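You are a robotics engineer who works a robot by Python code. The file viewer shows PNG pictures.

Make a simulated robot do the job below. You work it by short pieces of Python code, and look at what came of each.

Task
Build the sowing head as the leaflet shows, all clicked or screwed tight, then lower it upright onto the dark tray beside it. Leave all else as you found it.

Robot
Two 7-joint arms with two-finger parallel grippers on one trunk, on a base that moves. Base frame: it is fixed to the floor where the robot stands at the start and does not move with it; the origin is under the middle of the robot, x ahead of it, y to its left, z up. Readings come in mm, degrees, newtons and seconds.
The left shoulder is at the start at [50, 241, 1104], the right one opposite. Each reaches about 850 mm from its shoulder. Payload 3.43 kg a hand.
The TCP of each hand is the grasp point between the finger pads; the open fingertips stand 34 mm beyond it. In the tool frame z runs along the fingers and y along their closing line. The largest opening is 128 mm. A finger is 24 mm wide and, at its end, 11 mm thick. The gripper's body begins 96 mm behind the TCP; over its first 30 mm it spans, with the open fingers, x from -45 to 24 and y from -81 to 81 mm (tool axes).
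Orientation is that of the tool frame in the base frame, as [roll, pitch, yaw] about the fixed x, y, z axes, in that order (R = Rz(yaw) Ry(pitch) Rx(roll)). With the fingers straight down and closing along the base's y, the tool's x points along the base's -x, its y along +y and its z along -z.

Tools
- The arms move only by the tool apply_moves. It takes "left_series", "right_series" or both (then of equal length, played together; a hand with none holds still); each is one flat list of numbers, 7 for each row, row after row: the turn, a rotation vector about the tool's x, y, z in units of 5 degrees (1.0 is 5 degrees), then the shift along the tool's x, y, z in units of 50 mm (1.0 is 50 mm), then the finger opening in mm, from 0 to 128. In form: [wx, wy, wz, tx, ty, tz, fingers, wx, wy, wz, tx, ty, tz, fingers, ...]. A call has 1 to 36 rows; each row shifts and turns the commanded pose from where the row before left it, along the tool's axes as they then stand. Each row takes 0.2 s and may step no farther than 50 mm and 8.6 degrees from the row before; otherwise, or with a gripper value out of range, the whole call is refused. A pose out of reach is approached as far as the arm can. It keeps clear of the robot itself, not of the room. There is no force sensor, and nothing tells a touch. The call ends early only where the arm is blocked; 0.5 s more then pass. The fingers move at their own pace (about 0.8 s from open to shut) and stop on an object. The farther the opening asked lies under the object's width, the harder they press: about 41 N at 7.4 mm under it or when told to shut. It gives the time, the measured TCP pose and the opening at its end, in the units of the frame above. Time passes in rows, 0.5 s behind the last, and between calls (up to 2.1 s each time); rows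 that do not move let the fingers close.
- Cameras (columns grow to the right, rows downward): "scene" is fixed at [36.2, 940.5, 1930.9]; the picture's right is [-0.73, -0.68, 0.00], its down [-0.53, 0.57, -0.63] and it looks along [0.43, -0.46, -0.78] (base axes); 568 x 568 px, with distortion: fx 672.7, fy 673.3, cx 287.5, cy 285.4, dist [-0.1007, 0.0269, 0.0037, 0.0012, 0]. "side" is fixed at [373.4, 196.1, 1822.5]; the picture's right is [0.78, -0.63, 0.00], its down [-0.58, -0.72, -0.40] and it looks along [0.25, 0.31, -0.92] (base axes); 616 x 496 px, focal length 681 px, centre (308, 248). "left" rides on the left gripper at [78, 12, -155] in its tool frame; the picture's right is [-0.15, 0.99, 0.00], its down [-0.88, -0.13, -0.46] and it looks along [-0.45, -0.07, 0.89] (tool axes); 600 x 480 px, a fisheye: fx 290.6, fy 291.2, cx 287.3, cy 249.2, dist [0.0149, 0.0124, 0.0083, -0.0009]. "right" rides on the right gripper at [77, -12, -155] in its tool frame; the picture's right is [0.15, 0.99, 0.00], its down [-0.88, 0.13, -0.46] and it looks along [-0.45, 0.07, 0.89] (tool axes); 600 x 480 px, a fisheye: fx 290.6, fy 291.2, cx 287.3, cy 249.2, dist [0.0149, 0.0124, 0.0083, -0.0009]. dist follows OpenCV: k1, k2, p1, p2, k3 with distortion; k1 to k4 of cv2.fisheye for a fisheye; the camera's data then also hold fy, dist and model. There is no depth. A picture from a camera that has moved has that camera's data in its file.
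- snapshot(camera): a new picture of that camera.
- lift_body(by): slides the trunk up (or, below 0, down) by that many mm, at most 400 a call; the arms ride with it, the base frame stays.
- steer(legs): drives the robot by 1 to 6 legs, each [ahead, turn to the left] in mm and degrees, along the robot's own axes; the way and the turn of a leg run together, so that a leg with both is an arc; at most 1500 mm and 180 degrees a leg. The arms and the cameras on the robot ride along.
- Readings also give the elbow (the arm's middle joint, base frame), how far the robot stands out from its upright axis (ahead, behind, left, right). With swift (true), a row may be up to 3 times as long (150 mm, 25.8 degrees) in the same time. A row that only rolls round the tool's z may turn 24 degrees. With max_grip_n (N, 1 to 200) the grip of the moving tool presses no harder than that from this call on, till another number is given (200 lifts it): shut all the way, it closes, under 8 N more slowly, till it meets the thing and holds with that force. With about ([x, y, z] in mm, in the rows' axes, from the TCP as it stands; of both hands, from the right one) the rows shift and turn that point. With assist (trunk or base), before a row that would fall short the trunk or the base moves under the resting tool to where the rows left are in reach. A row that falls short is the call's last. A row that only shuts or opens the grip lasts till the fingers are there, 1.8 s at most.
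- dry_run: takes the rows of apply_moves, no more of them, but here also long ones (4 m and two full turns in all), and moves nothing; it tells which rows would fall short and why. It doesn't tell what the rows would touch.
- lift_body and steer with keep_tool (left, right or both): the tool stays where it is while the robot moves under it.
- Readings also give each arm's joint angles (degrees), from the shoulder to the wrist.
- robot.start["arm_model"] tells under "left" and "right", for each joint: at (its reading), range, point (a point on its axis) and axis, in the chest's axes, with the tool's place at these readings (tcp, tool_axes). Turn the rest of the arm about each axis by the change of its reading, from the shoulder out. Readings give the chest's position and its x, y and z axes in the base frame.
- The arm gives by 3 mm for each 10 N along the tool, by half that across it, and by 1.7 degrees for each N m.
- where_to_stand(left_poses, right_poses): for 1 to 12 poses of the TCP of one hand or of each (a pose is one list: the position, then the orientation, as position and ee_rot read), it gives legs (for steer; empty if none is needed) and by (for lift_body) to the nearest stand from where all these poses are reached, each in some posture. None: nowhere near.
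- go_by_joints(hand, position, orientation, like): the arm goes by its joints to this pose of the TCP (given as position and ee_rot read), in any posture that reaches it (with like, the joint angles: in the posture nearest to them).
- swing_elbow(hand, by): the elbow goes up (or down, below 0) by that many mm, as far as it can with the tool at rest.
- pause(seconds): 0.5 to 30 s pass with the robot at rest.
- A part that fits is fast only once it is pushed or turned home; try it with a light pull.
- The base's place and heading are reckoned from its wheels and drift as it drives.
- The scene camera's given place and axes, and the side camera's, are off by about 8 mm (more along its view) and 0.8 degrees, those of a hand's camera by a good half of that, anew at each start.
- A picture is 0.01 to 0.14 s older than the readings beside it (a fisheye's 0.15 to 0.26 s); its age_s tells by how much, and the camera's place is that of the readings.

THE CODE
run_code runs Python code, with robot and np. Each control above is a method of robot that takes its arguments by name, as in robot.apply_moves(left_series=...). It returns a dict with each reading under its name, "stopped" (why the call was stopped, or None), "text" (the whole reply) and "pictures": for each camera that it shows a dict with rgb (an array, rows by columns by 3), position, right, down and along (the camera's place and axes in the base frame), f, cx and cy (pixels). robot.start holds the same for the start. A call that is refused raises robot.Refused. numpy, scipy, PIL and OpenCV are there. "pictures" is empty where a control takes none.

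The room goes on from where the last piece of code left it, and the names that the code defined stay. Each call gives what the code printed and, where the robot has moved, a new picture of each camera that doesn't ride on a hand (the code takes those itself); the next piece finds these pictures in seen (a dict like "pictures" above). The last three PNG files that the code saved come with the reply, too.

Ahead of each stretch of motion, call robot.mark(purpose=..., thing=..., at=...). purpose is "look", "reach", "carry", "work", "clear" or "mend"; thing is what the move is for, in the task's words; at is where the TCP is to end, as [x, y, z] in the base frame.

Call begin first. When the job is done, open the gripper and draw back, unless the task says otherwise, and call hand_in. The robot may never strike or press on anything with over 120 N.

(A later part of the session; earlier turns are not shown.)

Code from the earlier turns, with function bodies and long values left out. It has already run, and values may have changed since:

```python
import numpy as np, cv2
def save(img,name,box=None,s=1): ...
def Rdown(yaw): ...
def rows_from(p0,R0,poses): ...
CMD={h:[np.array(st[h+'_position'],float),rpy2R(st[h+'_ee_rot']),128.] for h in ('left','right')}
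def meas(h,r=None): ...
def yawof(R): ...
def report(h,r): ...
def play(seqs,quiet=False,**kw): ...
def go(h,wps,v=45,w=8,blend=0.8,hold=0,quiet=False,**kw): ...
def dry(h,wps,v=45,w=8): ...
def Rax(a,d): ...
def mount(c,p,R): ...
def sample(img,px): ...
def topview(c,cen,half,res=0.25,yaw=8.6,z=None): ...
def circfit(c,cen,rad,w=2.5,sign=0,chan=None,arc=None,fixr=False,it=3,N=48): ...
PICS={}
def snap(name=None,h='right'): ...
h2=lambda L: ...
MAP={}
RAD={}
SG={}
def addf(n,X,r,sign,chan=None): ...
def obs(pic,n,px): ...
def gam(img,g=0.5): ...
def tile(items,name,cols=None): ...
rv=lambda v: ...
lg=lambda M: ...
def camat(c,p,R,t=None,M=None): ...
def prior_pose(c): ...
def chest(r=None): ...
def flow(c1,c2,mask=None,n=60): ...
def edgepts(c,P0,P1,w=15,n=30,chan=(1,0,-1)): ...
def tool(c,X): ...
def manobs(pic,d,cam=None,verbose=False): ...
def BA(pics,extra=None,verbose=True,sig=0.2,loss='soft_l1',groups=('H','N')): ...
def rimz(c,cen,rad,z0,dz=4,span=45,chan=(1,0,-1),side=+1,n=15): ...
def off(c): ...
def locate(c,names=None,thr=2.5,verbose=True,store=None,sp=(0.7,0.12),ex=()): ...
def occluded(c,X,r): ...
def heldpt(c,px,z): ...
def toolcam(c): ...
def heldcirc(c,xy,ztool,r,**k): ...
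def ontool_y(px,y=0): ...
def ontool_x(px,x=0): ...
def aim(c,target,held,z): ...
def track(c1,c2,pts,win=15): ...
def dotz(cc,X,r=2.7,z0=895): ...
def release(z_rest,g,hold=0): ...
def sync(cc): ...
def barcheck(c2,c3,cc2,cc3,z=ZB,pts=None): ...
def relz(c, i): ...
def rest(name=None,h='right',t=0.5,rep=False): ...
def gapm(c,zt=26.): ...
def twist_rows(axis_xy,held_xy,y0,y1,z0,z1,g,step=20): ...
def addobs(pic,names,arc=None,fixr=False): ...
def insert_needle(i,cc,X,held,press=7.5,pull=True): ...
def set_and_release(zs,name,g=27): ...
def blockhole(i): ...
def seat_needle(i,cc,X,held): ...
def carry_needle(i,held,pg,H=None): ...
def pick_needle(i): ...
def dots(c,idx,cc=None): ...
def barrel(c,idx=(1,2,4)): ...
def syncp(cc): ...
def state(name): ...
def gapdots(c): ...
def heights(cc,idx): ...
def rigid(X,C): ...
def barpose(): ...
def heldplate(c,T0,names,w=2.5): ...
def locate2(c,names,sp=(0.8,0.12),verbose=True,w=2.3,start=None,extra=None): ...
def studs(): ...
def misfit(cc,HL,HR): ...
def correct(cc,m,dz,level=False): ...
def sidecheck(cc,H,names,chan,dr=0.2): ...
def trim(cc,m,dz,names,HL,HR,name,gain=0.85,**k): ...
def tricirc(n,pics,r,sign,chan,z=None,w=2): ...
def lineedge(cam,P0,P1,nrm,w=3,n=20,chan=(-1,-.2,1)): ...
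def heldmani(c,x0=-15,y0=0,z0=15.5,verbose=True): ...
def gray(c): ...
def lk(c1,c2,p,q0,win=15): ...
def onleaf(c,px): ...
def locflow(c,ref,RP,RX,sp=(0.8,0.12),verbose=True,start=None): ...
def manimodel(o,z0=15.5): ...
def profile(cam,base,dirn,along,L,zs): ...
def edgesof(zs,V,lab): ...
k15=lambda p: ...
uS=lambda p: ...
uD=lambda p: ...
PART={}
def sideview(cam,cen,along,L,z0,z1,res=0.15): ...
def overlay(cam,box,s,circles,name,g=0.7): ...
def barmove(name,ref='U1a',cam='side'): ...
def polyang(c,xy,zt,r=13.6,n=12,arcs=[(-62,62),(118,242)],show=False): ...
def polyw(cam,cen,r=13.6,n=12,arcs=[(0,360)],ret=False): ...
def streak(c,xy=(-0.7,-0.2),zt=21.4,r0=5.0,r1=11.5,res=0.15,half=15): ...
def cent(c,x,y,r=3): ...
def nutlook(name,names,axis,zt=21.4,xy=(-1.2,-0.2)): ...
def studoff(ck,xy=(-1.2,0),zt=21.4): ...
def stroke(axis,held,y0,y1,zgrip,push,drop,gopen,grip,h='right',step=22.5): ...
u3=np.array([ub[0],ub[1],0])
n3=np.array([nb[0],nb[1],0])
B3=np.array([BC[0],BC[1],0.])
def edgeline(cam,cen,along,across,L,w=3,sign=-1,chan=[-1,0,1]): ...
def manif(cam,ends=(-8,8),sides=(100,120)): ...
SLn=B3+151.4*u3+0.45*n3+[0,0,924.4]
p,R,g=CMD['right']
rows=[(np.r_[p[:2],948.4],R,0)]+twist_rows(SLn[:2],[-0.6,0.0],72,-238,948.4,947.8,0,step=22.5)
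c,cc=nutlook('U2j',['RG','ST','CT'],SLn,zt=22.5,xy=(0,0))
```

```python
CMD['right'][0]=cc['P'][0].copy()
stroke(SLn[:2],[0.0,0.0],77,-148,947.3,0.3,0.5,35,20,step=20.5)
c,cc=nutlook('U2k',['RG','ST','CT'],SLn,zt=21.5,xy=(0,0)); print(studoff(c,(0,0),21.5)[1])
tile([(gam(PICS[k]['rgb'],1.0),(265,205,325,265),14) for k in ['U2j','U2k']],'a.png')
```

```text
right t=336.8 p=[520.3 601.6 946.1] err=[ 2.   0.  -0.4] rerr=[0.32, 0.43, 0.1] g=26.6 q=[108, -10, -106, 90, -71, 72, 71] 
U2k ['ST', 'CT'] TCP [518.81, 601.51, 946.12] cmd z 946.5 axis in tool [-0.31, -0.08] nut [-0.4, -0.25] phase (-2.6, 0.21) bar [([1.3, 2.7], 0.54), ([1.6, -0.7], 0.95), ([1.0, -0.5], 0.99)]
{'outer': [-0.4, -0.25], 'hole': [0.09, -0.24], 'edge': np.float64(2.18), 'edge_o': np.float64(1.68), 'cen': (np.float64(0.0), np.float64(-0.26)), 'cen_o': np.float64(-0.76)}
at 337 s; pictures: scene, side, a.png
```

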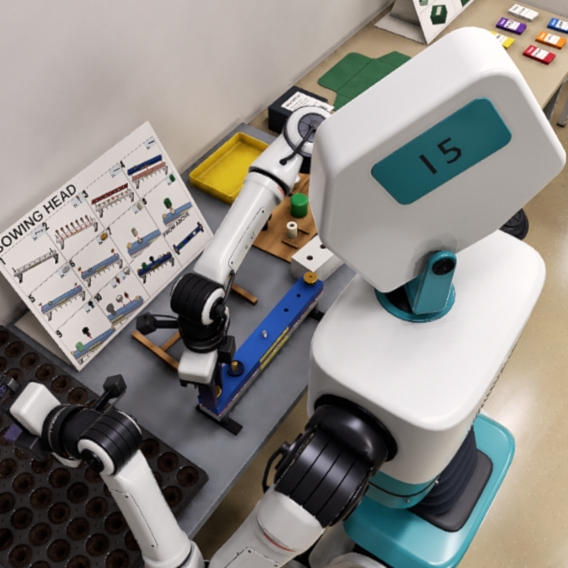

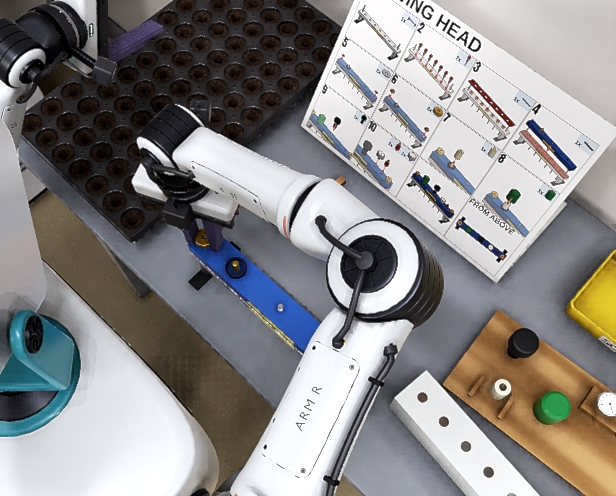

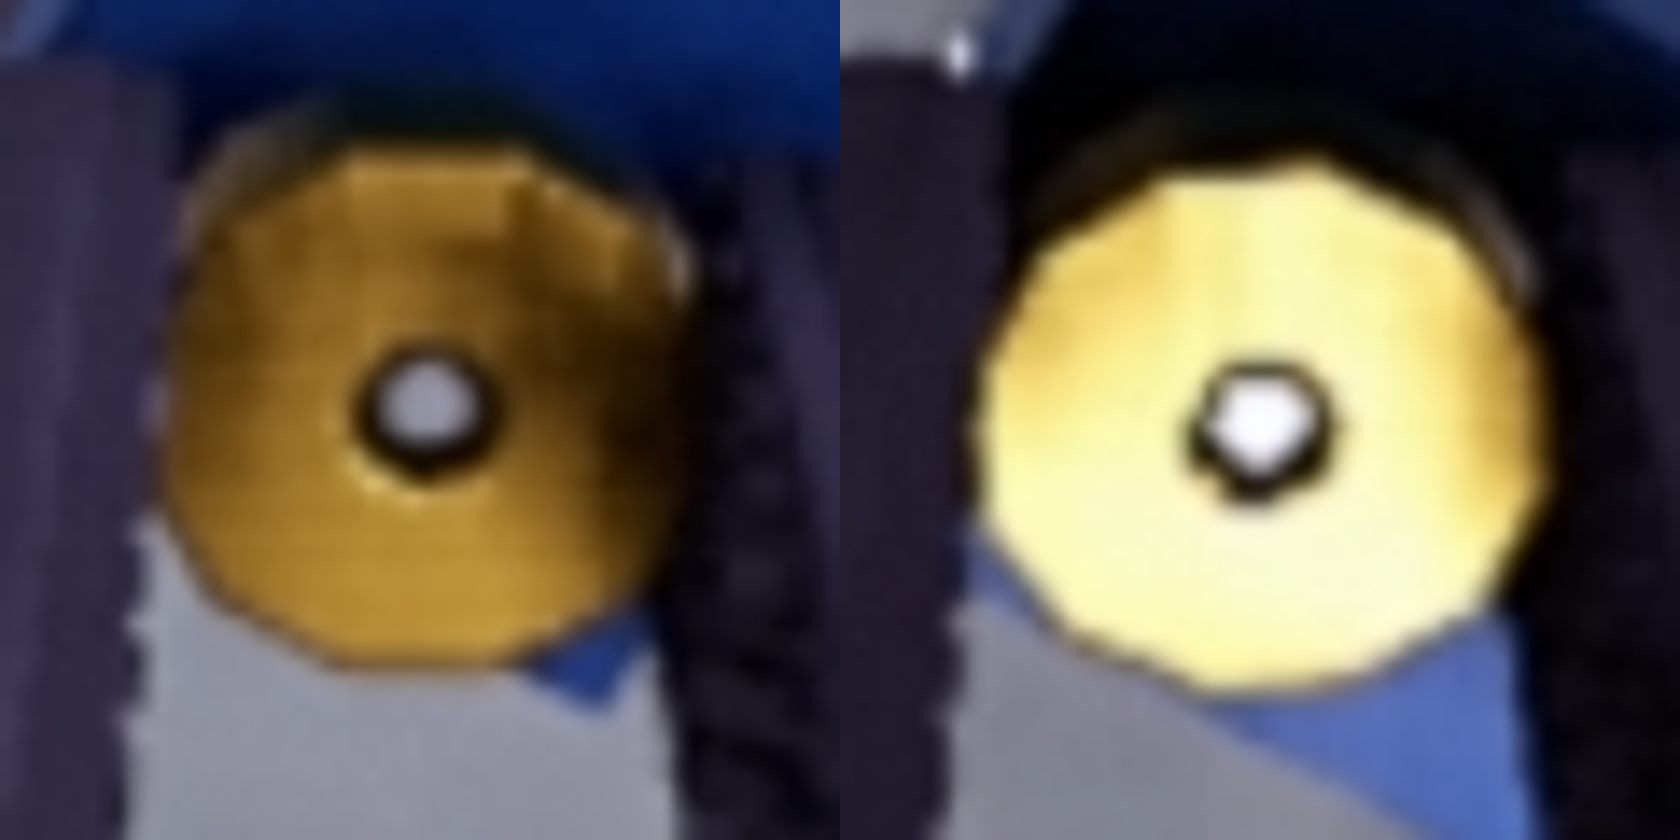

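```python
CMD['right'][0]=cc['P'][0].copy()
AX=cc['P'][0]+cc['P'][1]@np.array([-0.1,-0.1,21.5])
robot.mark(purpose='work',thing='brass nut 2: tighten',at=cc['P'][0].round(1).tolist())
rows=twist_rows(AX[:2],[-0.1,-0.1],-148,-174,946.1,946.1,0,step=5.3)
play({'right':rows},max_grip_n=200,quiet=True); STK={'yaw':-174}
c,cc=nutlook('U2l',['RG','ST','CT'],SLn,zt=21.5,xy=(0,0)); print(yawof(cc['P'][1]))
tile([(gam(PICS[k]['rgb'],1.0),(265,205,325,265),14) for k in ['U2k','U2l']],'a.png')
```

```text
right t=338.7 p=[520.3 601.8 946.1] err=[1.7 0.2 0. ] rerr=[0.19, 0.12, 1.0] g=25.3 q=[110, -11, -107, 90, -69, 70, 95] 
U2l ['ST', 'CT'] TCP [519.09, 601.11, 946.07] cmd z 946.1 axis in tool [-0.65, -0.28] nut [-0.62, -0.25] phase (10.4, 0.17) bar [([-3.4, 7.6], 0.18), ([1.7, -0.7], 0.95), ([0.9, -0.5], 0.98)]
-172.97971014582816
at 339 s; pictures: scene, side, a.png
```

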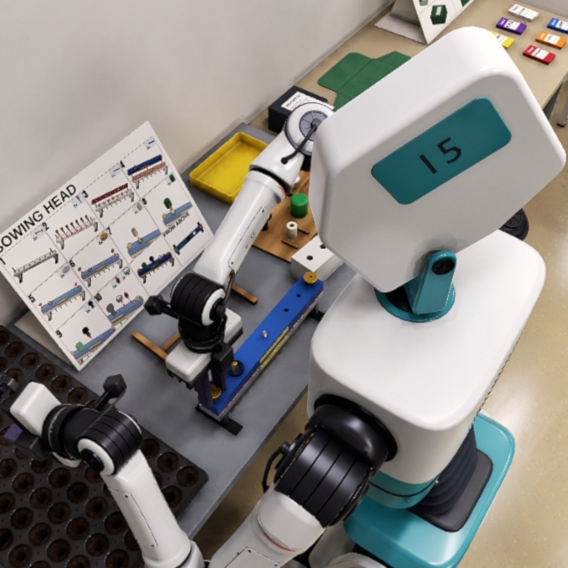

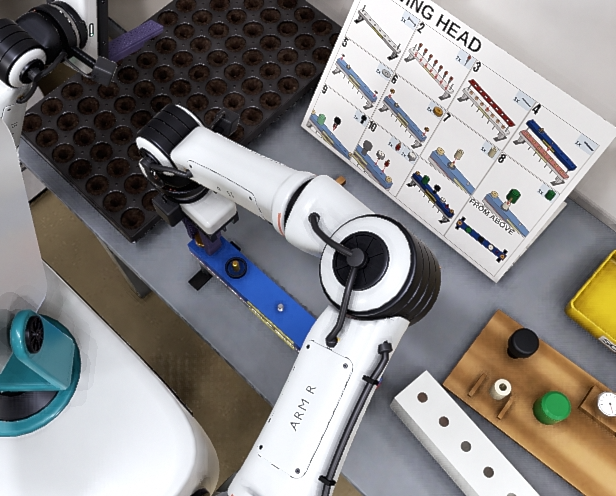

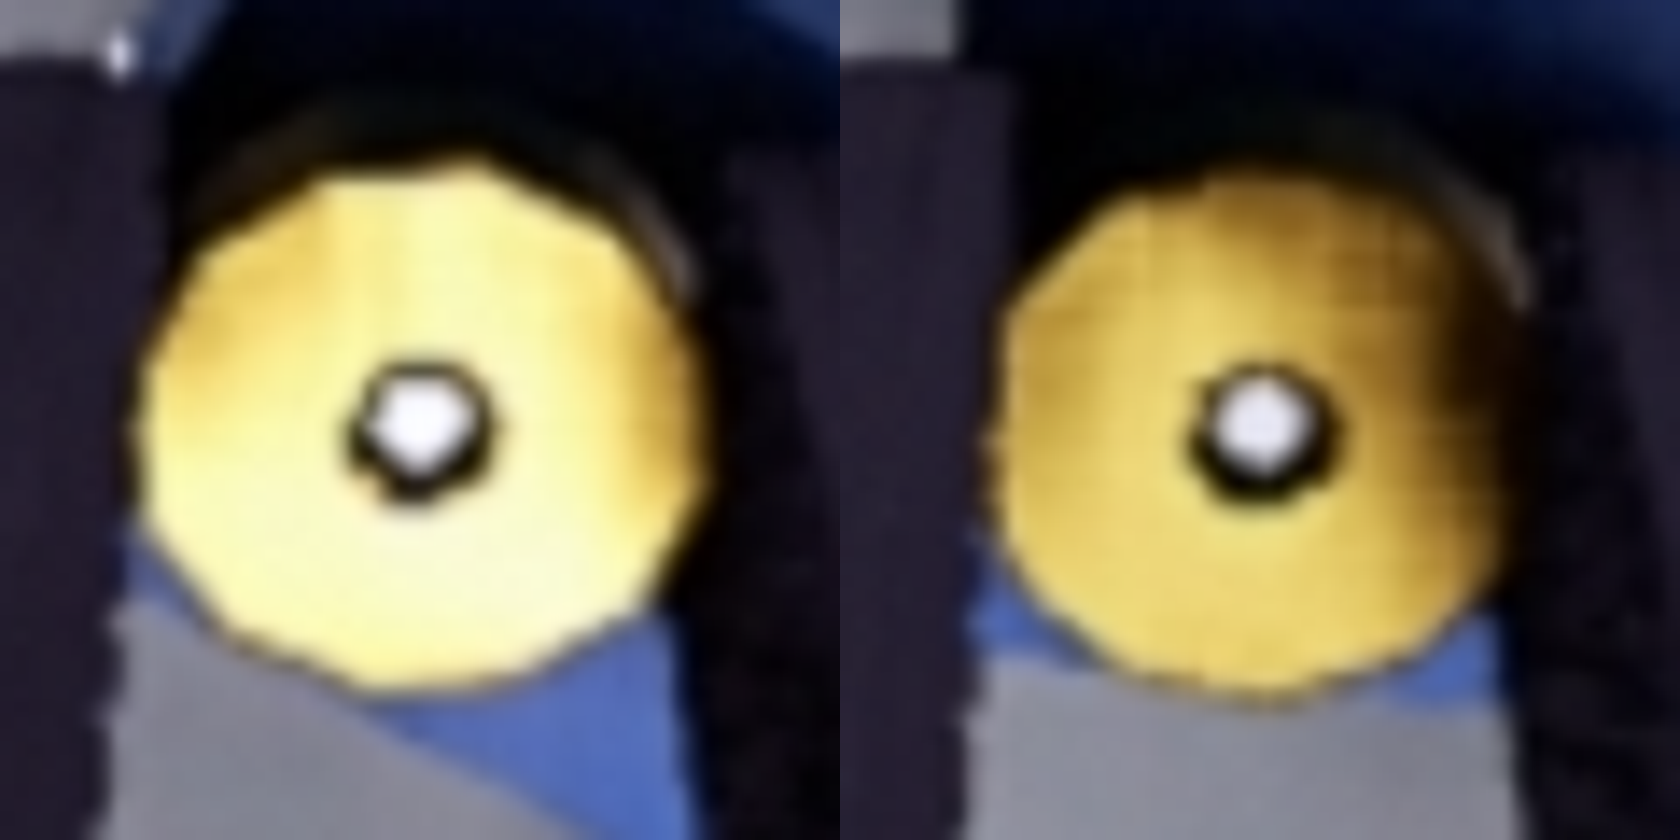

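```python
CMD['right'][0]=cc['P'][0].copy()
rows=twist_rows(AX[:2],[-0.3,-0.1],-174,-188,946.1,946.1,0,step=4.7)
play({'right':rows},max_grip_n=200,quiet=True); STK={'yaw':-188}
c,cc=nutlook('U2m',['RG','ST','CT'],SLn,zt=21.5,xy=(0,0)); print(yawof(cc['P'][1]))
tile([(gam(PICS[k]['rgb'],1.0),(265,205,325,265),14) for k in ['U2l','U2m']],'a.png')
```

```text
right t=340.1 p=[520.4 601.8 946.3] err=[1.6 0.2 0.2] rerr=[0.09, -0.11, 0.7] g=26.7 q=[112, -12, -108, 90, -67, 68, 109] 
U2m ['ST', 'CT'] TCP [519.02, 601.05, 945.96] cmd z 946.1 axis in tool [-0.73, -0.21] nut [-0.56, 0.11] phase (-6.6, 0.13) bar [([-2.1, -8.2], 0.3), ([1.8, -0.8], 0.95), ([0.9, -0.5], 0.98)]
172.83841707907135
at 340 s; pictures: scene, side, a.png
```

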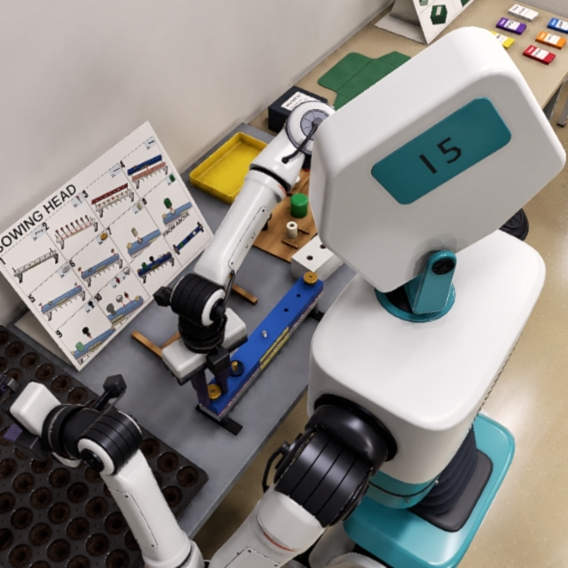

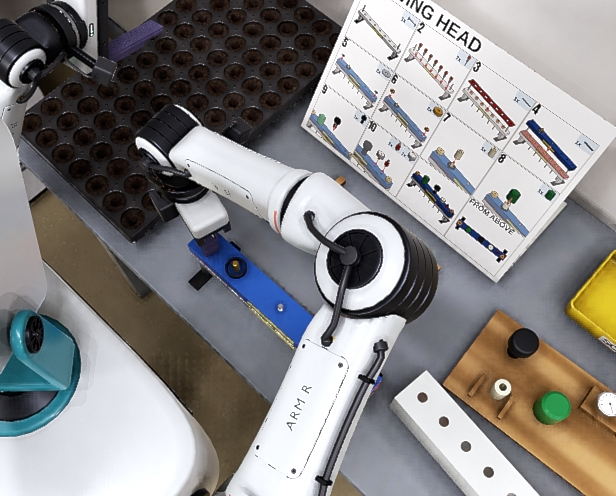

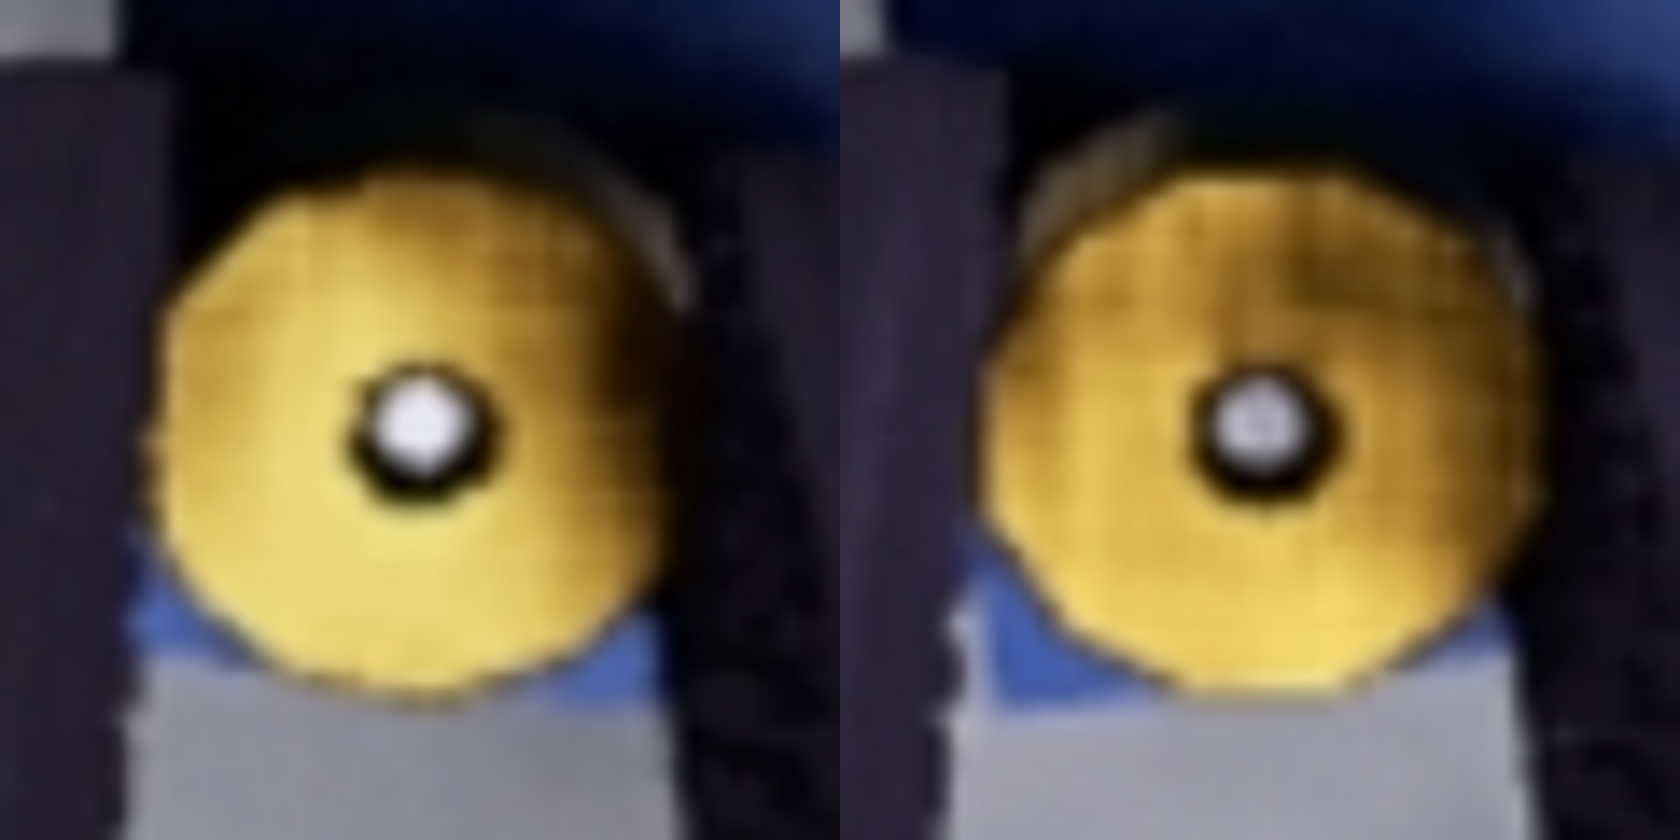

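```python
CMD['right'][0]=cc['P'][0].copy()
p,R,g=CMD['right']
robot.mark(purpose='clear',thing='brass nut 2',at=(p+[0,0,30]).round(1).tolist())
play({'right':[(p,R,35)]},quiet=True)
FI=PART['FI']; RU=Rdown(-80)
wps=[(p+[0,0,32],None,35,25),((620,400,985),Rdown(-130),33),((FI[0]-6,FI[1]+12,945),RU,32),((FI[0],FI[1],918),RU,32,25)]
print(dry('right',wps,v=48,w=8.4))
robot.mark(purpose='reach',thing='white filter',at=[FI[0],FI[1],876])
go('right',wps,v=48,w=8.4)
c=rest('Fa',rep=True)
cc=locate2(c,['O1','O2','O3','O4']); print(cc['P'][0], tool(cc,FI))
print(circfit(cc,FI,11,w=2.5,sign=-1,chan=[0,.3,1]), circfit(cc,FI,5,w=2.5,sign=1))
save(c['rgb'],'a.png',None,2)
```

```text
every row is in reach
right t=344.9 p=[723.4 177.5 917.6] err=[ 0.1 -1.  -0.4] rerr=[-0.3, -0.05, 0.0] g=32.5 q=[104, 57, -114, 98, -84, 77, -53] 
right t=345.4 p=[723.3 177.7 917.8] err=[-0.  -0.8 -0.2] rerr=[-0.3, -0.05, 0.0] g=32.5 q=[104, 57, -114, 98, -84, 77, -53] 
loc2 d [0.16, 0.32, -0.45, 0.06, -0.02, 0.08] {'O1': [-0.0, -0.0], 'O2': [-0.0, 0.1], 'O3': [-0.0, -0.0], 'O4': [0.2, -0.0]} rejected [] extra rms 
[723.3 178.4 917.4] [ 0.4 -0.  57.4]
(array([723.4, 178.5, 859.9]), np.float64(11.487682418920384), 0.08342354764655635) (array([723.5, 178.4, 859.9]), np.float64(5.372983822988392), 0.11295229786931316)
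at 345 s; pictures: scene, side, a.png
```

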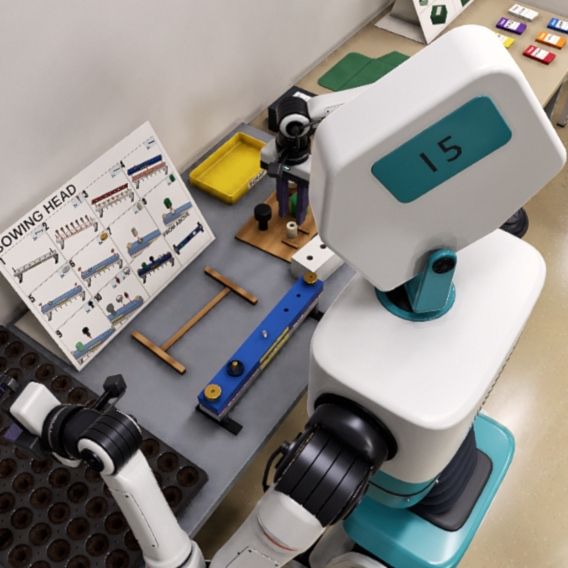

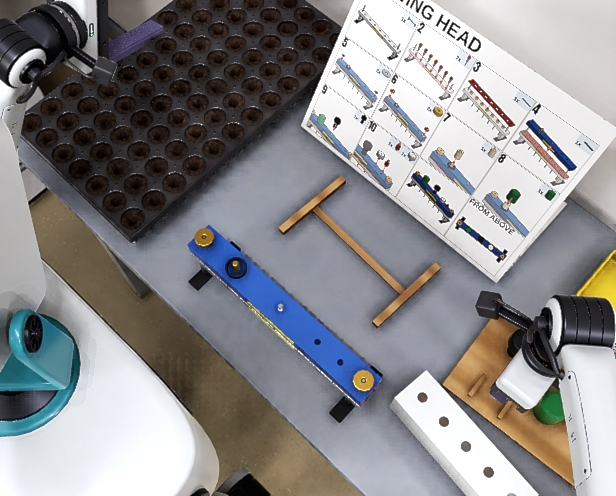

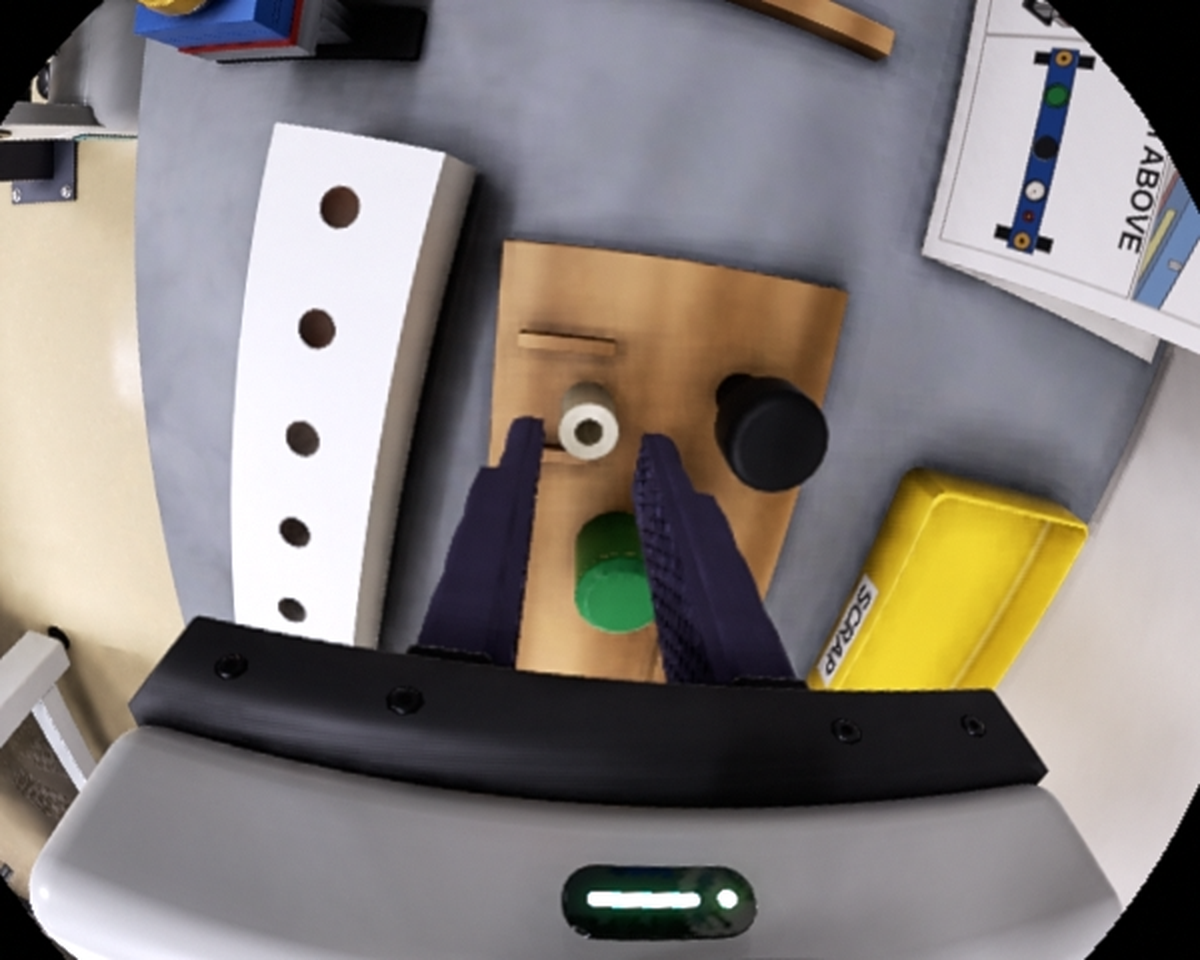

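```python
syncp(cc)
t=np.array([723.4,178.5,874.5])
go('right',[(t+[0,0,14],None,32,25),(t,None,31,10)],quiet=True)
c=rest('Fb',rep=True)
cc=locate2(c,['O1','O2','O3','O4']); print(cc['P'][0], tool(cc,[723.4,178.5,859.9]))
d=tool(cc,[723.4,178.5,859.9])
syncp(cc); p=CMD['right'][0].copy(); R=CMD['right'][1]
rows=[]
if abs(d[1])>1.0: p=p+R@np.array([d[0],d[1],0]); rows=[(p,R,31)]
play({'right':rows+[(p,R,0)]},max_grip_n=20,quiet=True)
c=rest('Fc',rep=True)
cc=locate2(c,['O1','O2','O3','O4']); print(cc['P'][0]); ZF=cc['P'][0][2]-859.9
print(heldcirc(c,(0,0),ZF,5.4,w=2,sign=1), heldcirc(c,(0,0),ZF,11.3,w=2,sign=-1,arc=[(-50,50),(130,230)]))
save(c['rgb'],'a.png',(200,130,400,330),5)
```

```text
right t=347.2 p=[723.7 179.  874.7] err=[0.3 0.5 0.2] rerr=[-0.3, -0.05, 0.1] g=31.9 q=[98, 56, -115, 96, -87, 72, -53] 
loc2 d [-0.31, 0.05, -0.26, 0.04, -0.01, 0.05] {'O1': [-0.0, 0.0], 'O2': [-0.0, 0.0], 'O3': [0.0, 0.0], 'O4': [0.0, -0.0]} rejected [] extra rms 
[723.2 178.8 874.4] [-0.2  0.2 14.5]
right t=348.9 p=[723.6 179.  874.6] err=[0.4 0.2 0.2] rerr=[-0.3, -0.05, 0.1] g=21.5 q=[98, 56, -115, 96, -87, 72, -53] 
loc2 d [-0.29, 0.03, -0.2, 0.05, -0.01, 0.05] {'O1': [-0.0, -0.0], 'O2': [-0.0, -0.0], 'O3': [0.0, 0.0], 'O4': [0.1, -0.1]} rejected [] extra rms 
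[723.1 178.8 874.4]
(array([-0.5, -0.1, 14.5]), np.float64(5.470759027594212), 0.05827813736842202) (array([-0.3, -0.3, 14.5]), np.float64(11.41971687896785), 0.07695627606517697)
at 349 s; pictures: scene, side, a.png
```

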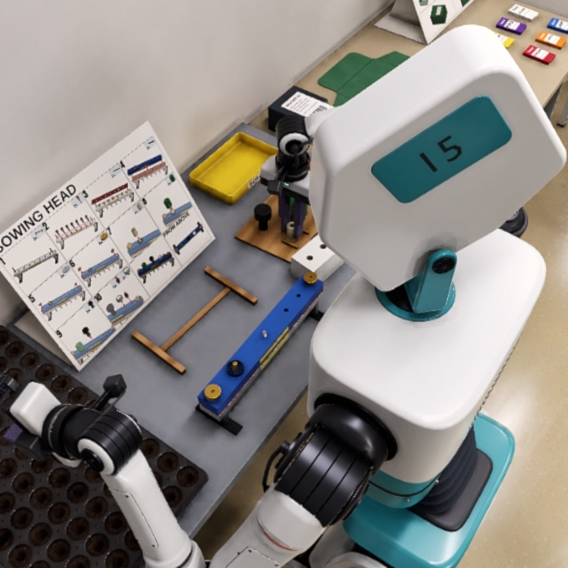

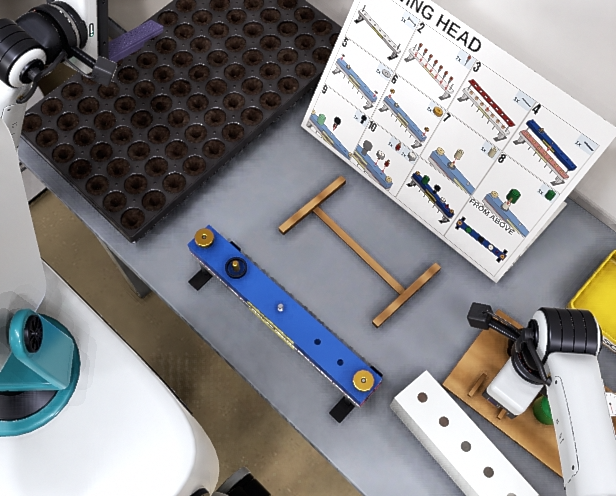

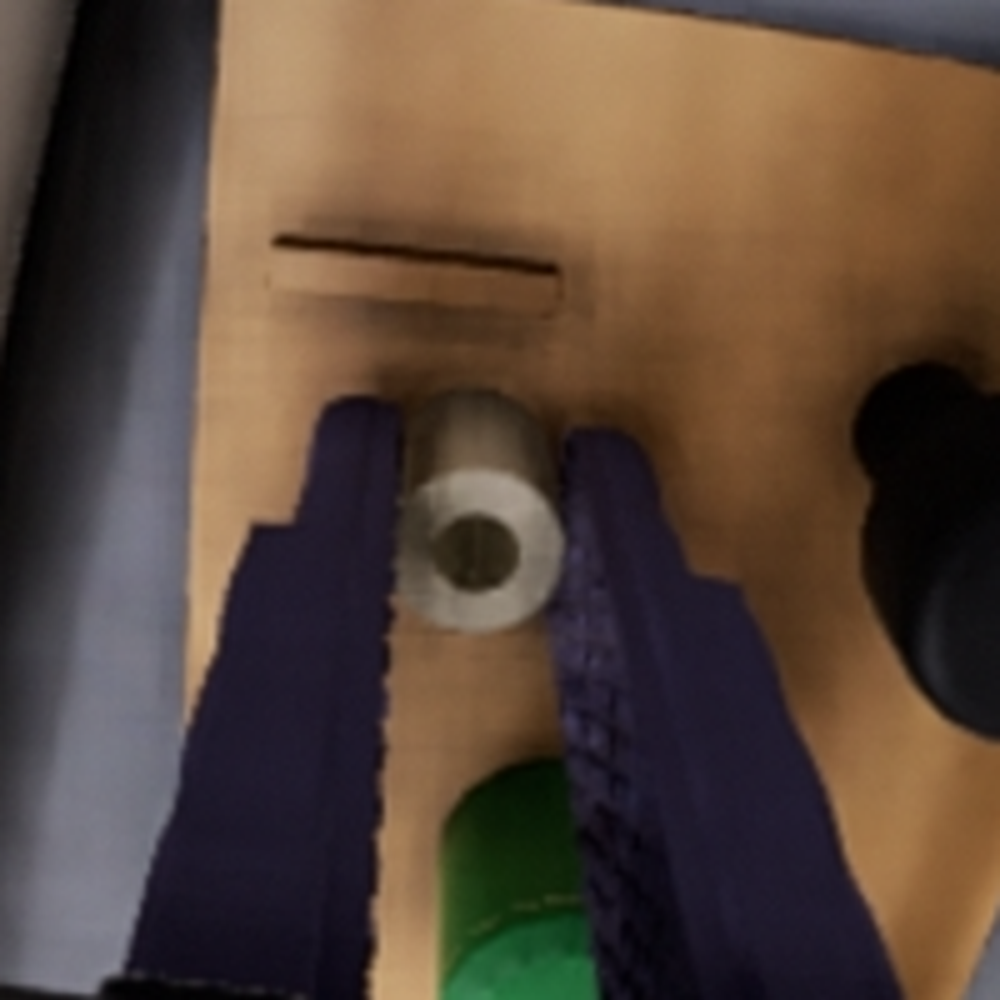

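```python
syncp(cc); p=CMD['right'][0].copy()
SPn=np.array([529.3,538.4,930.]); RB_=Rdown(-81.5)
hov=SPn-26*u3; hov[2]=982
wps=[(p+[0,0,25],None,0,22),(p+[-8,14,85],None,0),((600,385,992),RB_,0),(hov+[3,-10,4],RB_,0),(hov,RB_,0,15)]
print(dry('right',wps))
robot.mark(purpose='carry',thing='white filter onto the spigot',at=[SPn[0],SPn[1],956.5])
go('right',wps,v=46)
c=rest('Fd',rep=True)
cc=camat(c,*prior_pose(c)); print(cc['P'][0], tool(cc,SPn))
print(heldcirc(c,(0,0),ZF,5.4,w=2,sign=1))
RG,rg,e_=circfit(cc,np.r_[SPn[:2],915],16.2,w=3,sign=1,chan=[0,.3,1],arc=[(30,170)],fixr=True); print('ring',RG,rg,e_)
SPt,rs,e_=circfit(cc,SPn,3.5,w=2.5,sign=-1,chan=[1,.5,-.3],arc=[(-170,10)]); print('spigot',SPt,rs,e_)
NL,rn,e_=circfit(cc,np.r_[(SPn+64*u3)[:2],925.4],13.4,w=3,sign=-1,chan=[1,.3,-.6]); print('nut',NL,rn,e_)
print('rel',[(round((X-B3)@u3,2),round((X-B3)@n3,2)) for X in (RG,SPt,NL)])
overlay(cc,(240,50,350,280),5,[(RG,rg,(255,255,0)),(SPt,rs,(255,0,0)),(NL,rn,(255,0,0))],'a.png',g=0.8)
```

```text
every row is in reach
right t=351.8 p=[533.3 514.2 985.8] err=[0.2 1.5 3.8] rerr=[-0.0, -0.0, -0.1] g=21.5 q=[110, 7, -101, 106, -73, 76, 6] 
right t=352.3 p=[533.3 513.9 985.7] err=[0.2 1.2 3.7] rerr=[-0.0, -0.0, -0.1] g=21.5 q=[110, 7, -101, 106, -73, 76, 5] 
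[533.1 513.5 984.7] [25.3 -0.1 54.6]
(array([-0.5, -0.1, 14.5]), np.float64(5.434460046909833), 0.06458123567488983)
ring [528.6 539.1 915. ] 16.2 0.17599639809374068
spigot [528.4 540.1 930. ] 4.931171862729143 0.19106691549351051
nut [519.3 601.7 925.4] 13.602188653547532 0.10333602544868992
rel [(np.float64(88.13), np.float64(1.41)), (np.float64(89.09), np.float64(1.32)), (np.float64(151.35), np.float64(1.4))]
at 352 s; pictures: scene, side, a.png
```

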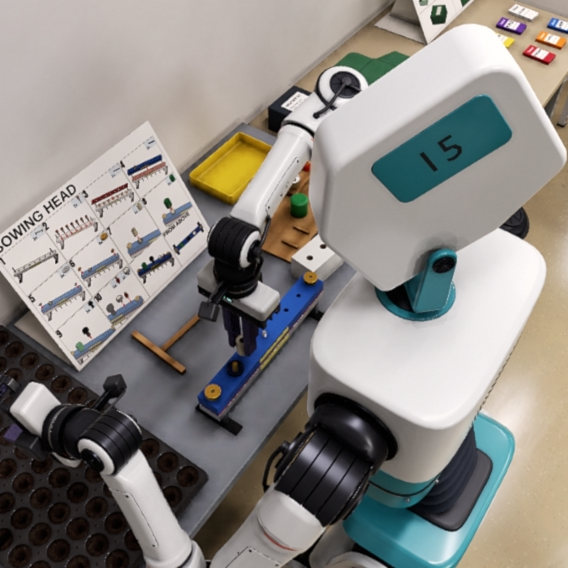

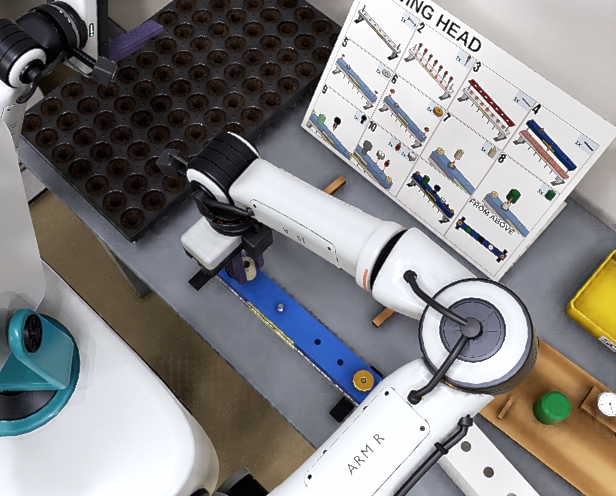

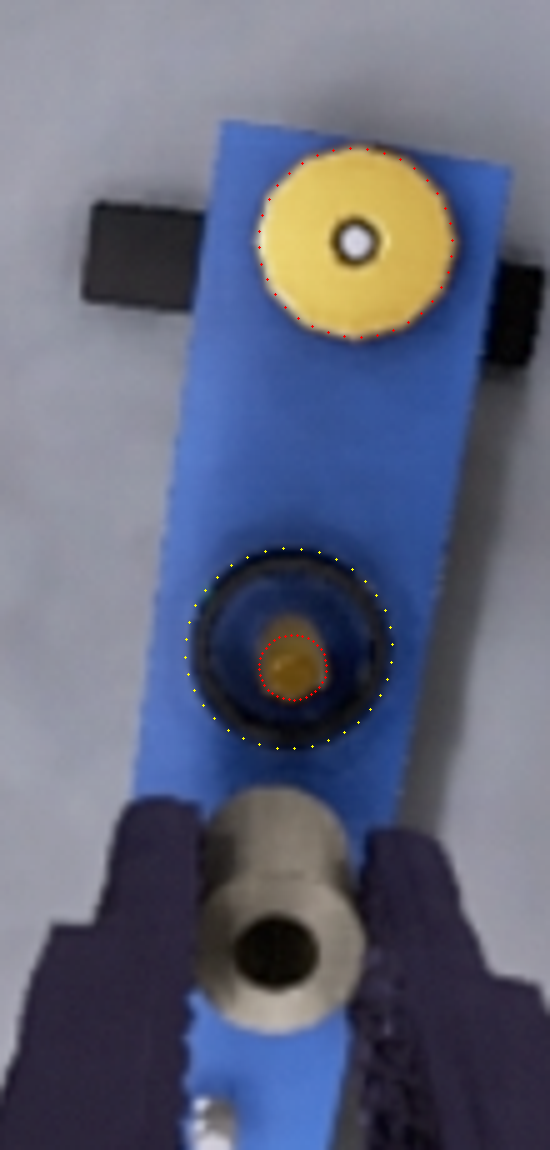

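```python
MAP['NL']=NL.copy(); RAD['NL']=13.6; SG['NL']=(-1,[1,.3,-.6])
SPn=B3+87.6*u3+1.45*n3+[0,0,930]
syncp(cc)
HF=np.array([-0.4,-0.15,46.4])
t=aim(cc,SPn,HF,979.5); print(t)
go('right',[(t,None,0,14)],quiet=True)
c=rest('Fe',rep=True)
cc=locate2(c,['NL']); print(cc['P'][0], tool(cc,SPn))
p,R=cc['P']
overlay(cc,(250,110,340,280),6,[(np.r_[SPn[:2],910],16,(255,255,0)),(SPn,5,(255,0,0)),(NL,13.6,(255,0,0)),(p+R@HF,11.2,(0,255,0))],'a.png',g=0.8)
```

```text
[528.8 539.1 979.5]
right t=353.8 p=[529.  538.8 977.9] err=[ 0.2 -0.3 -1.6] rerr=[0.0, 0.0, 0.0] g=21.5 q=[109, 2, -101, 102, -73, 76, 6] 
loc2 d [-0.7, -0.0, -0.04, -0.0, 0.01, 0.01] {'NL': [-0.0, -0.0]} rejected [] extra rms 
[528.6 539.9 977.9] [-1.2 -0.  47.9]
at 354 s; pictures: scene, side, a.png
```

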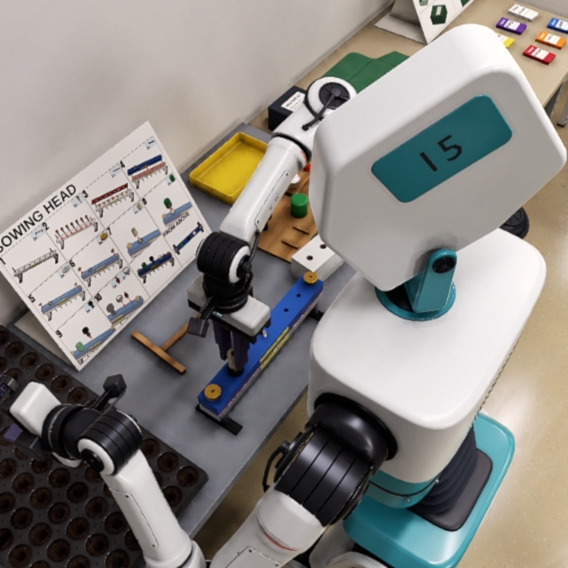

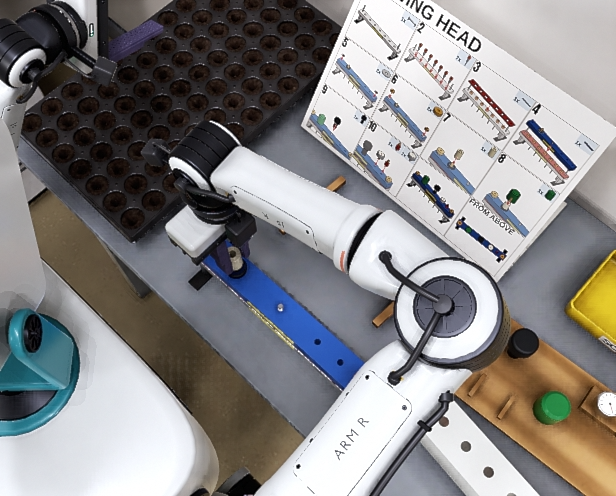

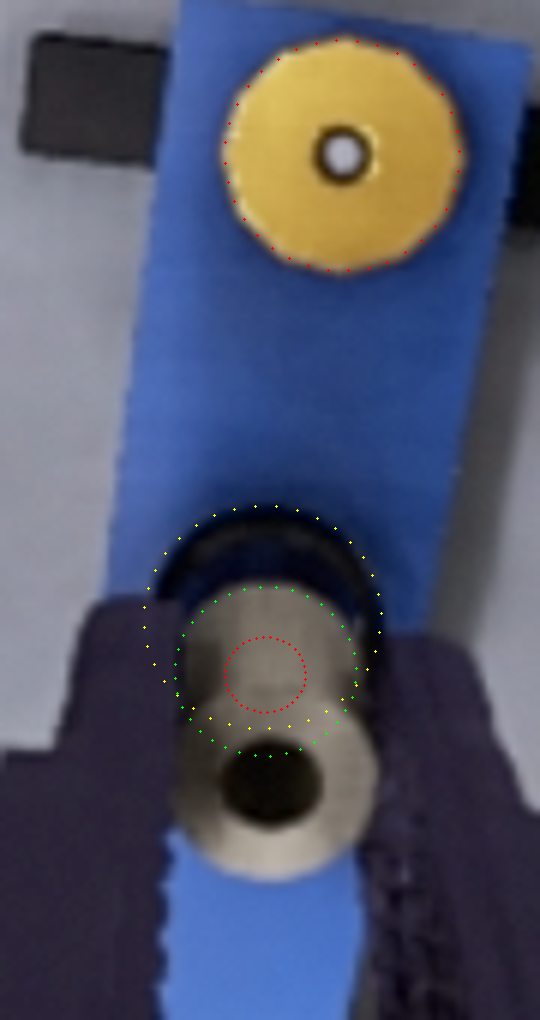

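```python
syncp(cc)
t=aim(cc,SPn,HF,970.0); t+=0.3*u3
robot.mark(purpose='work',thing='white filter: slide down the spigot',at=[t[0],t[1],956.4])
go('right',[(np.r_[t[:2],977.3],None,0,2),(t,None,0,4)])
if meas('right')[0][2]<973:
    t[2]=957.0; go('right',[(t,None,0,5)])
c=rest('Ff',rep=True)
cc=locate2(c,['NL']); print(cc['P'][0], tool(cc,SPn))
print(heldcirc(c,(0,0),ZF,5.4,w=2,sign=1))
p,R=cc['P']
overlay(cc,(250,110,340,280),6,[(np.r_[SPn[:2],910],16,(255,255,0)),(SPn,5,(255,0,0)),(NL,13.6,(255,0,0)),(p+R@HF,11.2,(0,255,0))],'a.png',g=0.8)
```

```text
right t=354.8 p=[529.1 537.8 970.6] err=[ 0.3 -1.6  0.6] rerr=[0.0, 0.0, 0.0] g=21.5 q=[108, 2, -102, 102, -74, 76, 6] 
right t=355.8 p=[529.9 538.  958.6] err=[ 1.1 -1.4  1.6] rerr=[0.28, 0.14, 0.0] g=21.5 q=[107, 2, -103, 103, -76, 74, 6] 
right t=356.3 p=[529.9 538.  958.3] err=[ 1.1 -1.4  1.3] rerr=[0.28, 0.14, 0.0] g=21.5 q=[107, 2, -103, 103, -76, 74, 6] 
loc2 d [-0.58, 0.29, -0.06, 0.0, 0.01, 0.01] {'NL': [-0.0, -0.0]} rejected [] extra rms 
[529.3 538.3 958.6] [ 0.3 -0.4 28.6]
(array([-0.5, -0.1, 14.5]), np.float64(5.422054362710736), 0.06206254077416551)
at 356 s; pictures: scene, side, a.png
```

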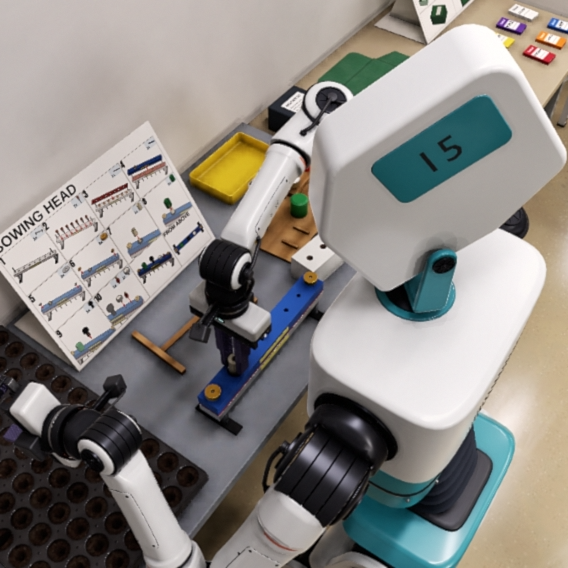

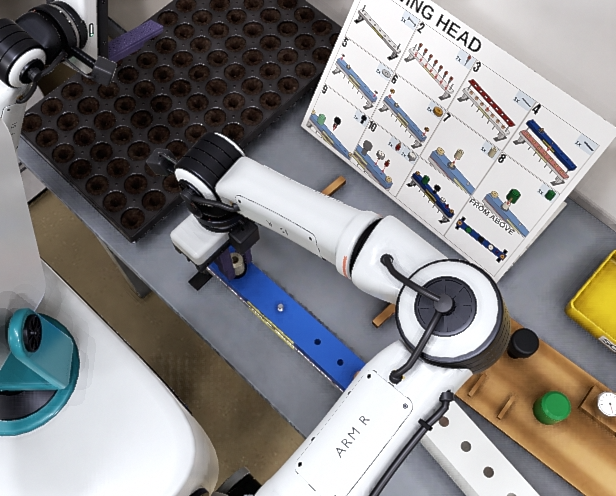

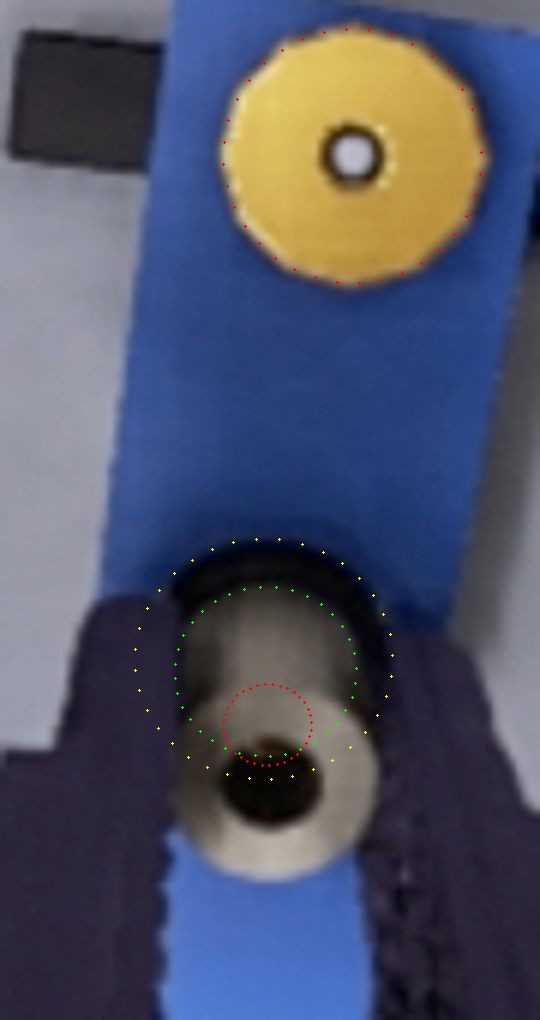

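```python
p=CMD['right'][0].copy(); p[2]=952.8; p[:2]+=[-0.3,0.5]
robot.mark(purpose='work',thing='white filter: press home',at=[p[0],p[1],956.4])
go('right',[(p,None,0,2)],max_grip_n=30)
c=rest('Fg',rep=True)
cc=locate2(c,['NL']); print(cc['P'][0], tool(cc,SPn))
print(heldcirc(c,(0,0),ZF,5.4,w=2,sign=1))
tile([(gam(PICS[k]['rgb'],0.7),(255,185,335,275),10) for k in ['Ff','Fg']],'a.png')
```

```text
right t=357.2 p=[529.2 537.5 955.4] err=[ 0.7 -2.4  2.6] rerr=[0.28, 0.14, 0.0] g=21.2 q=[107, 2, -103, 103, -76, 74, 7] 
right t=357.7 p=[529.2 537.5 955.4] err=[ 0.7 -2.4  2.6] rerr=[0.18, 0.13, 0.0] g=21.2 q=[107, 2, -103, 103, -76, 74, 7] 
loc2 d [-0.29, -0.04, -0.02, -0.0, 0.0, 0.01] {'NL': [-0.0, -0.0]} rejected [] extra rms 
[529.2 538.5 956.1] [ 0.1 -0.4 26.1]
(array([-0.4, -0.1, 14.5]), np.float64(5.4679746618880785), 0.07522825687665069)
at 358 s; pictures: scene, side, a.png
```

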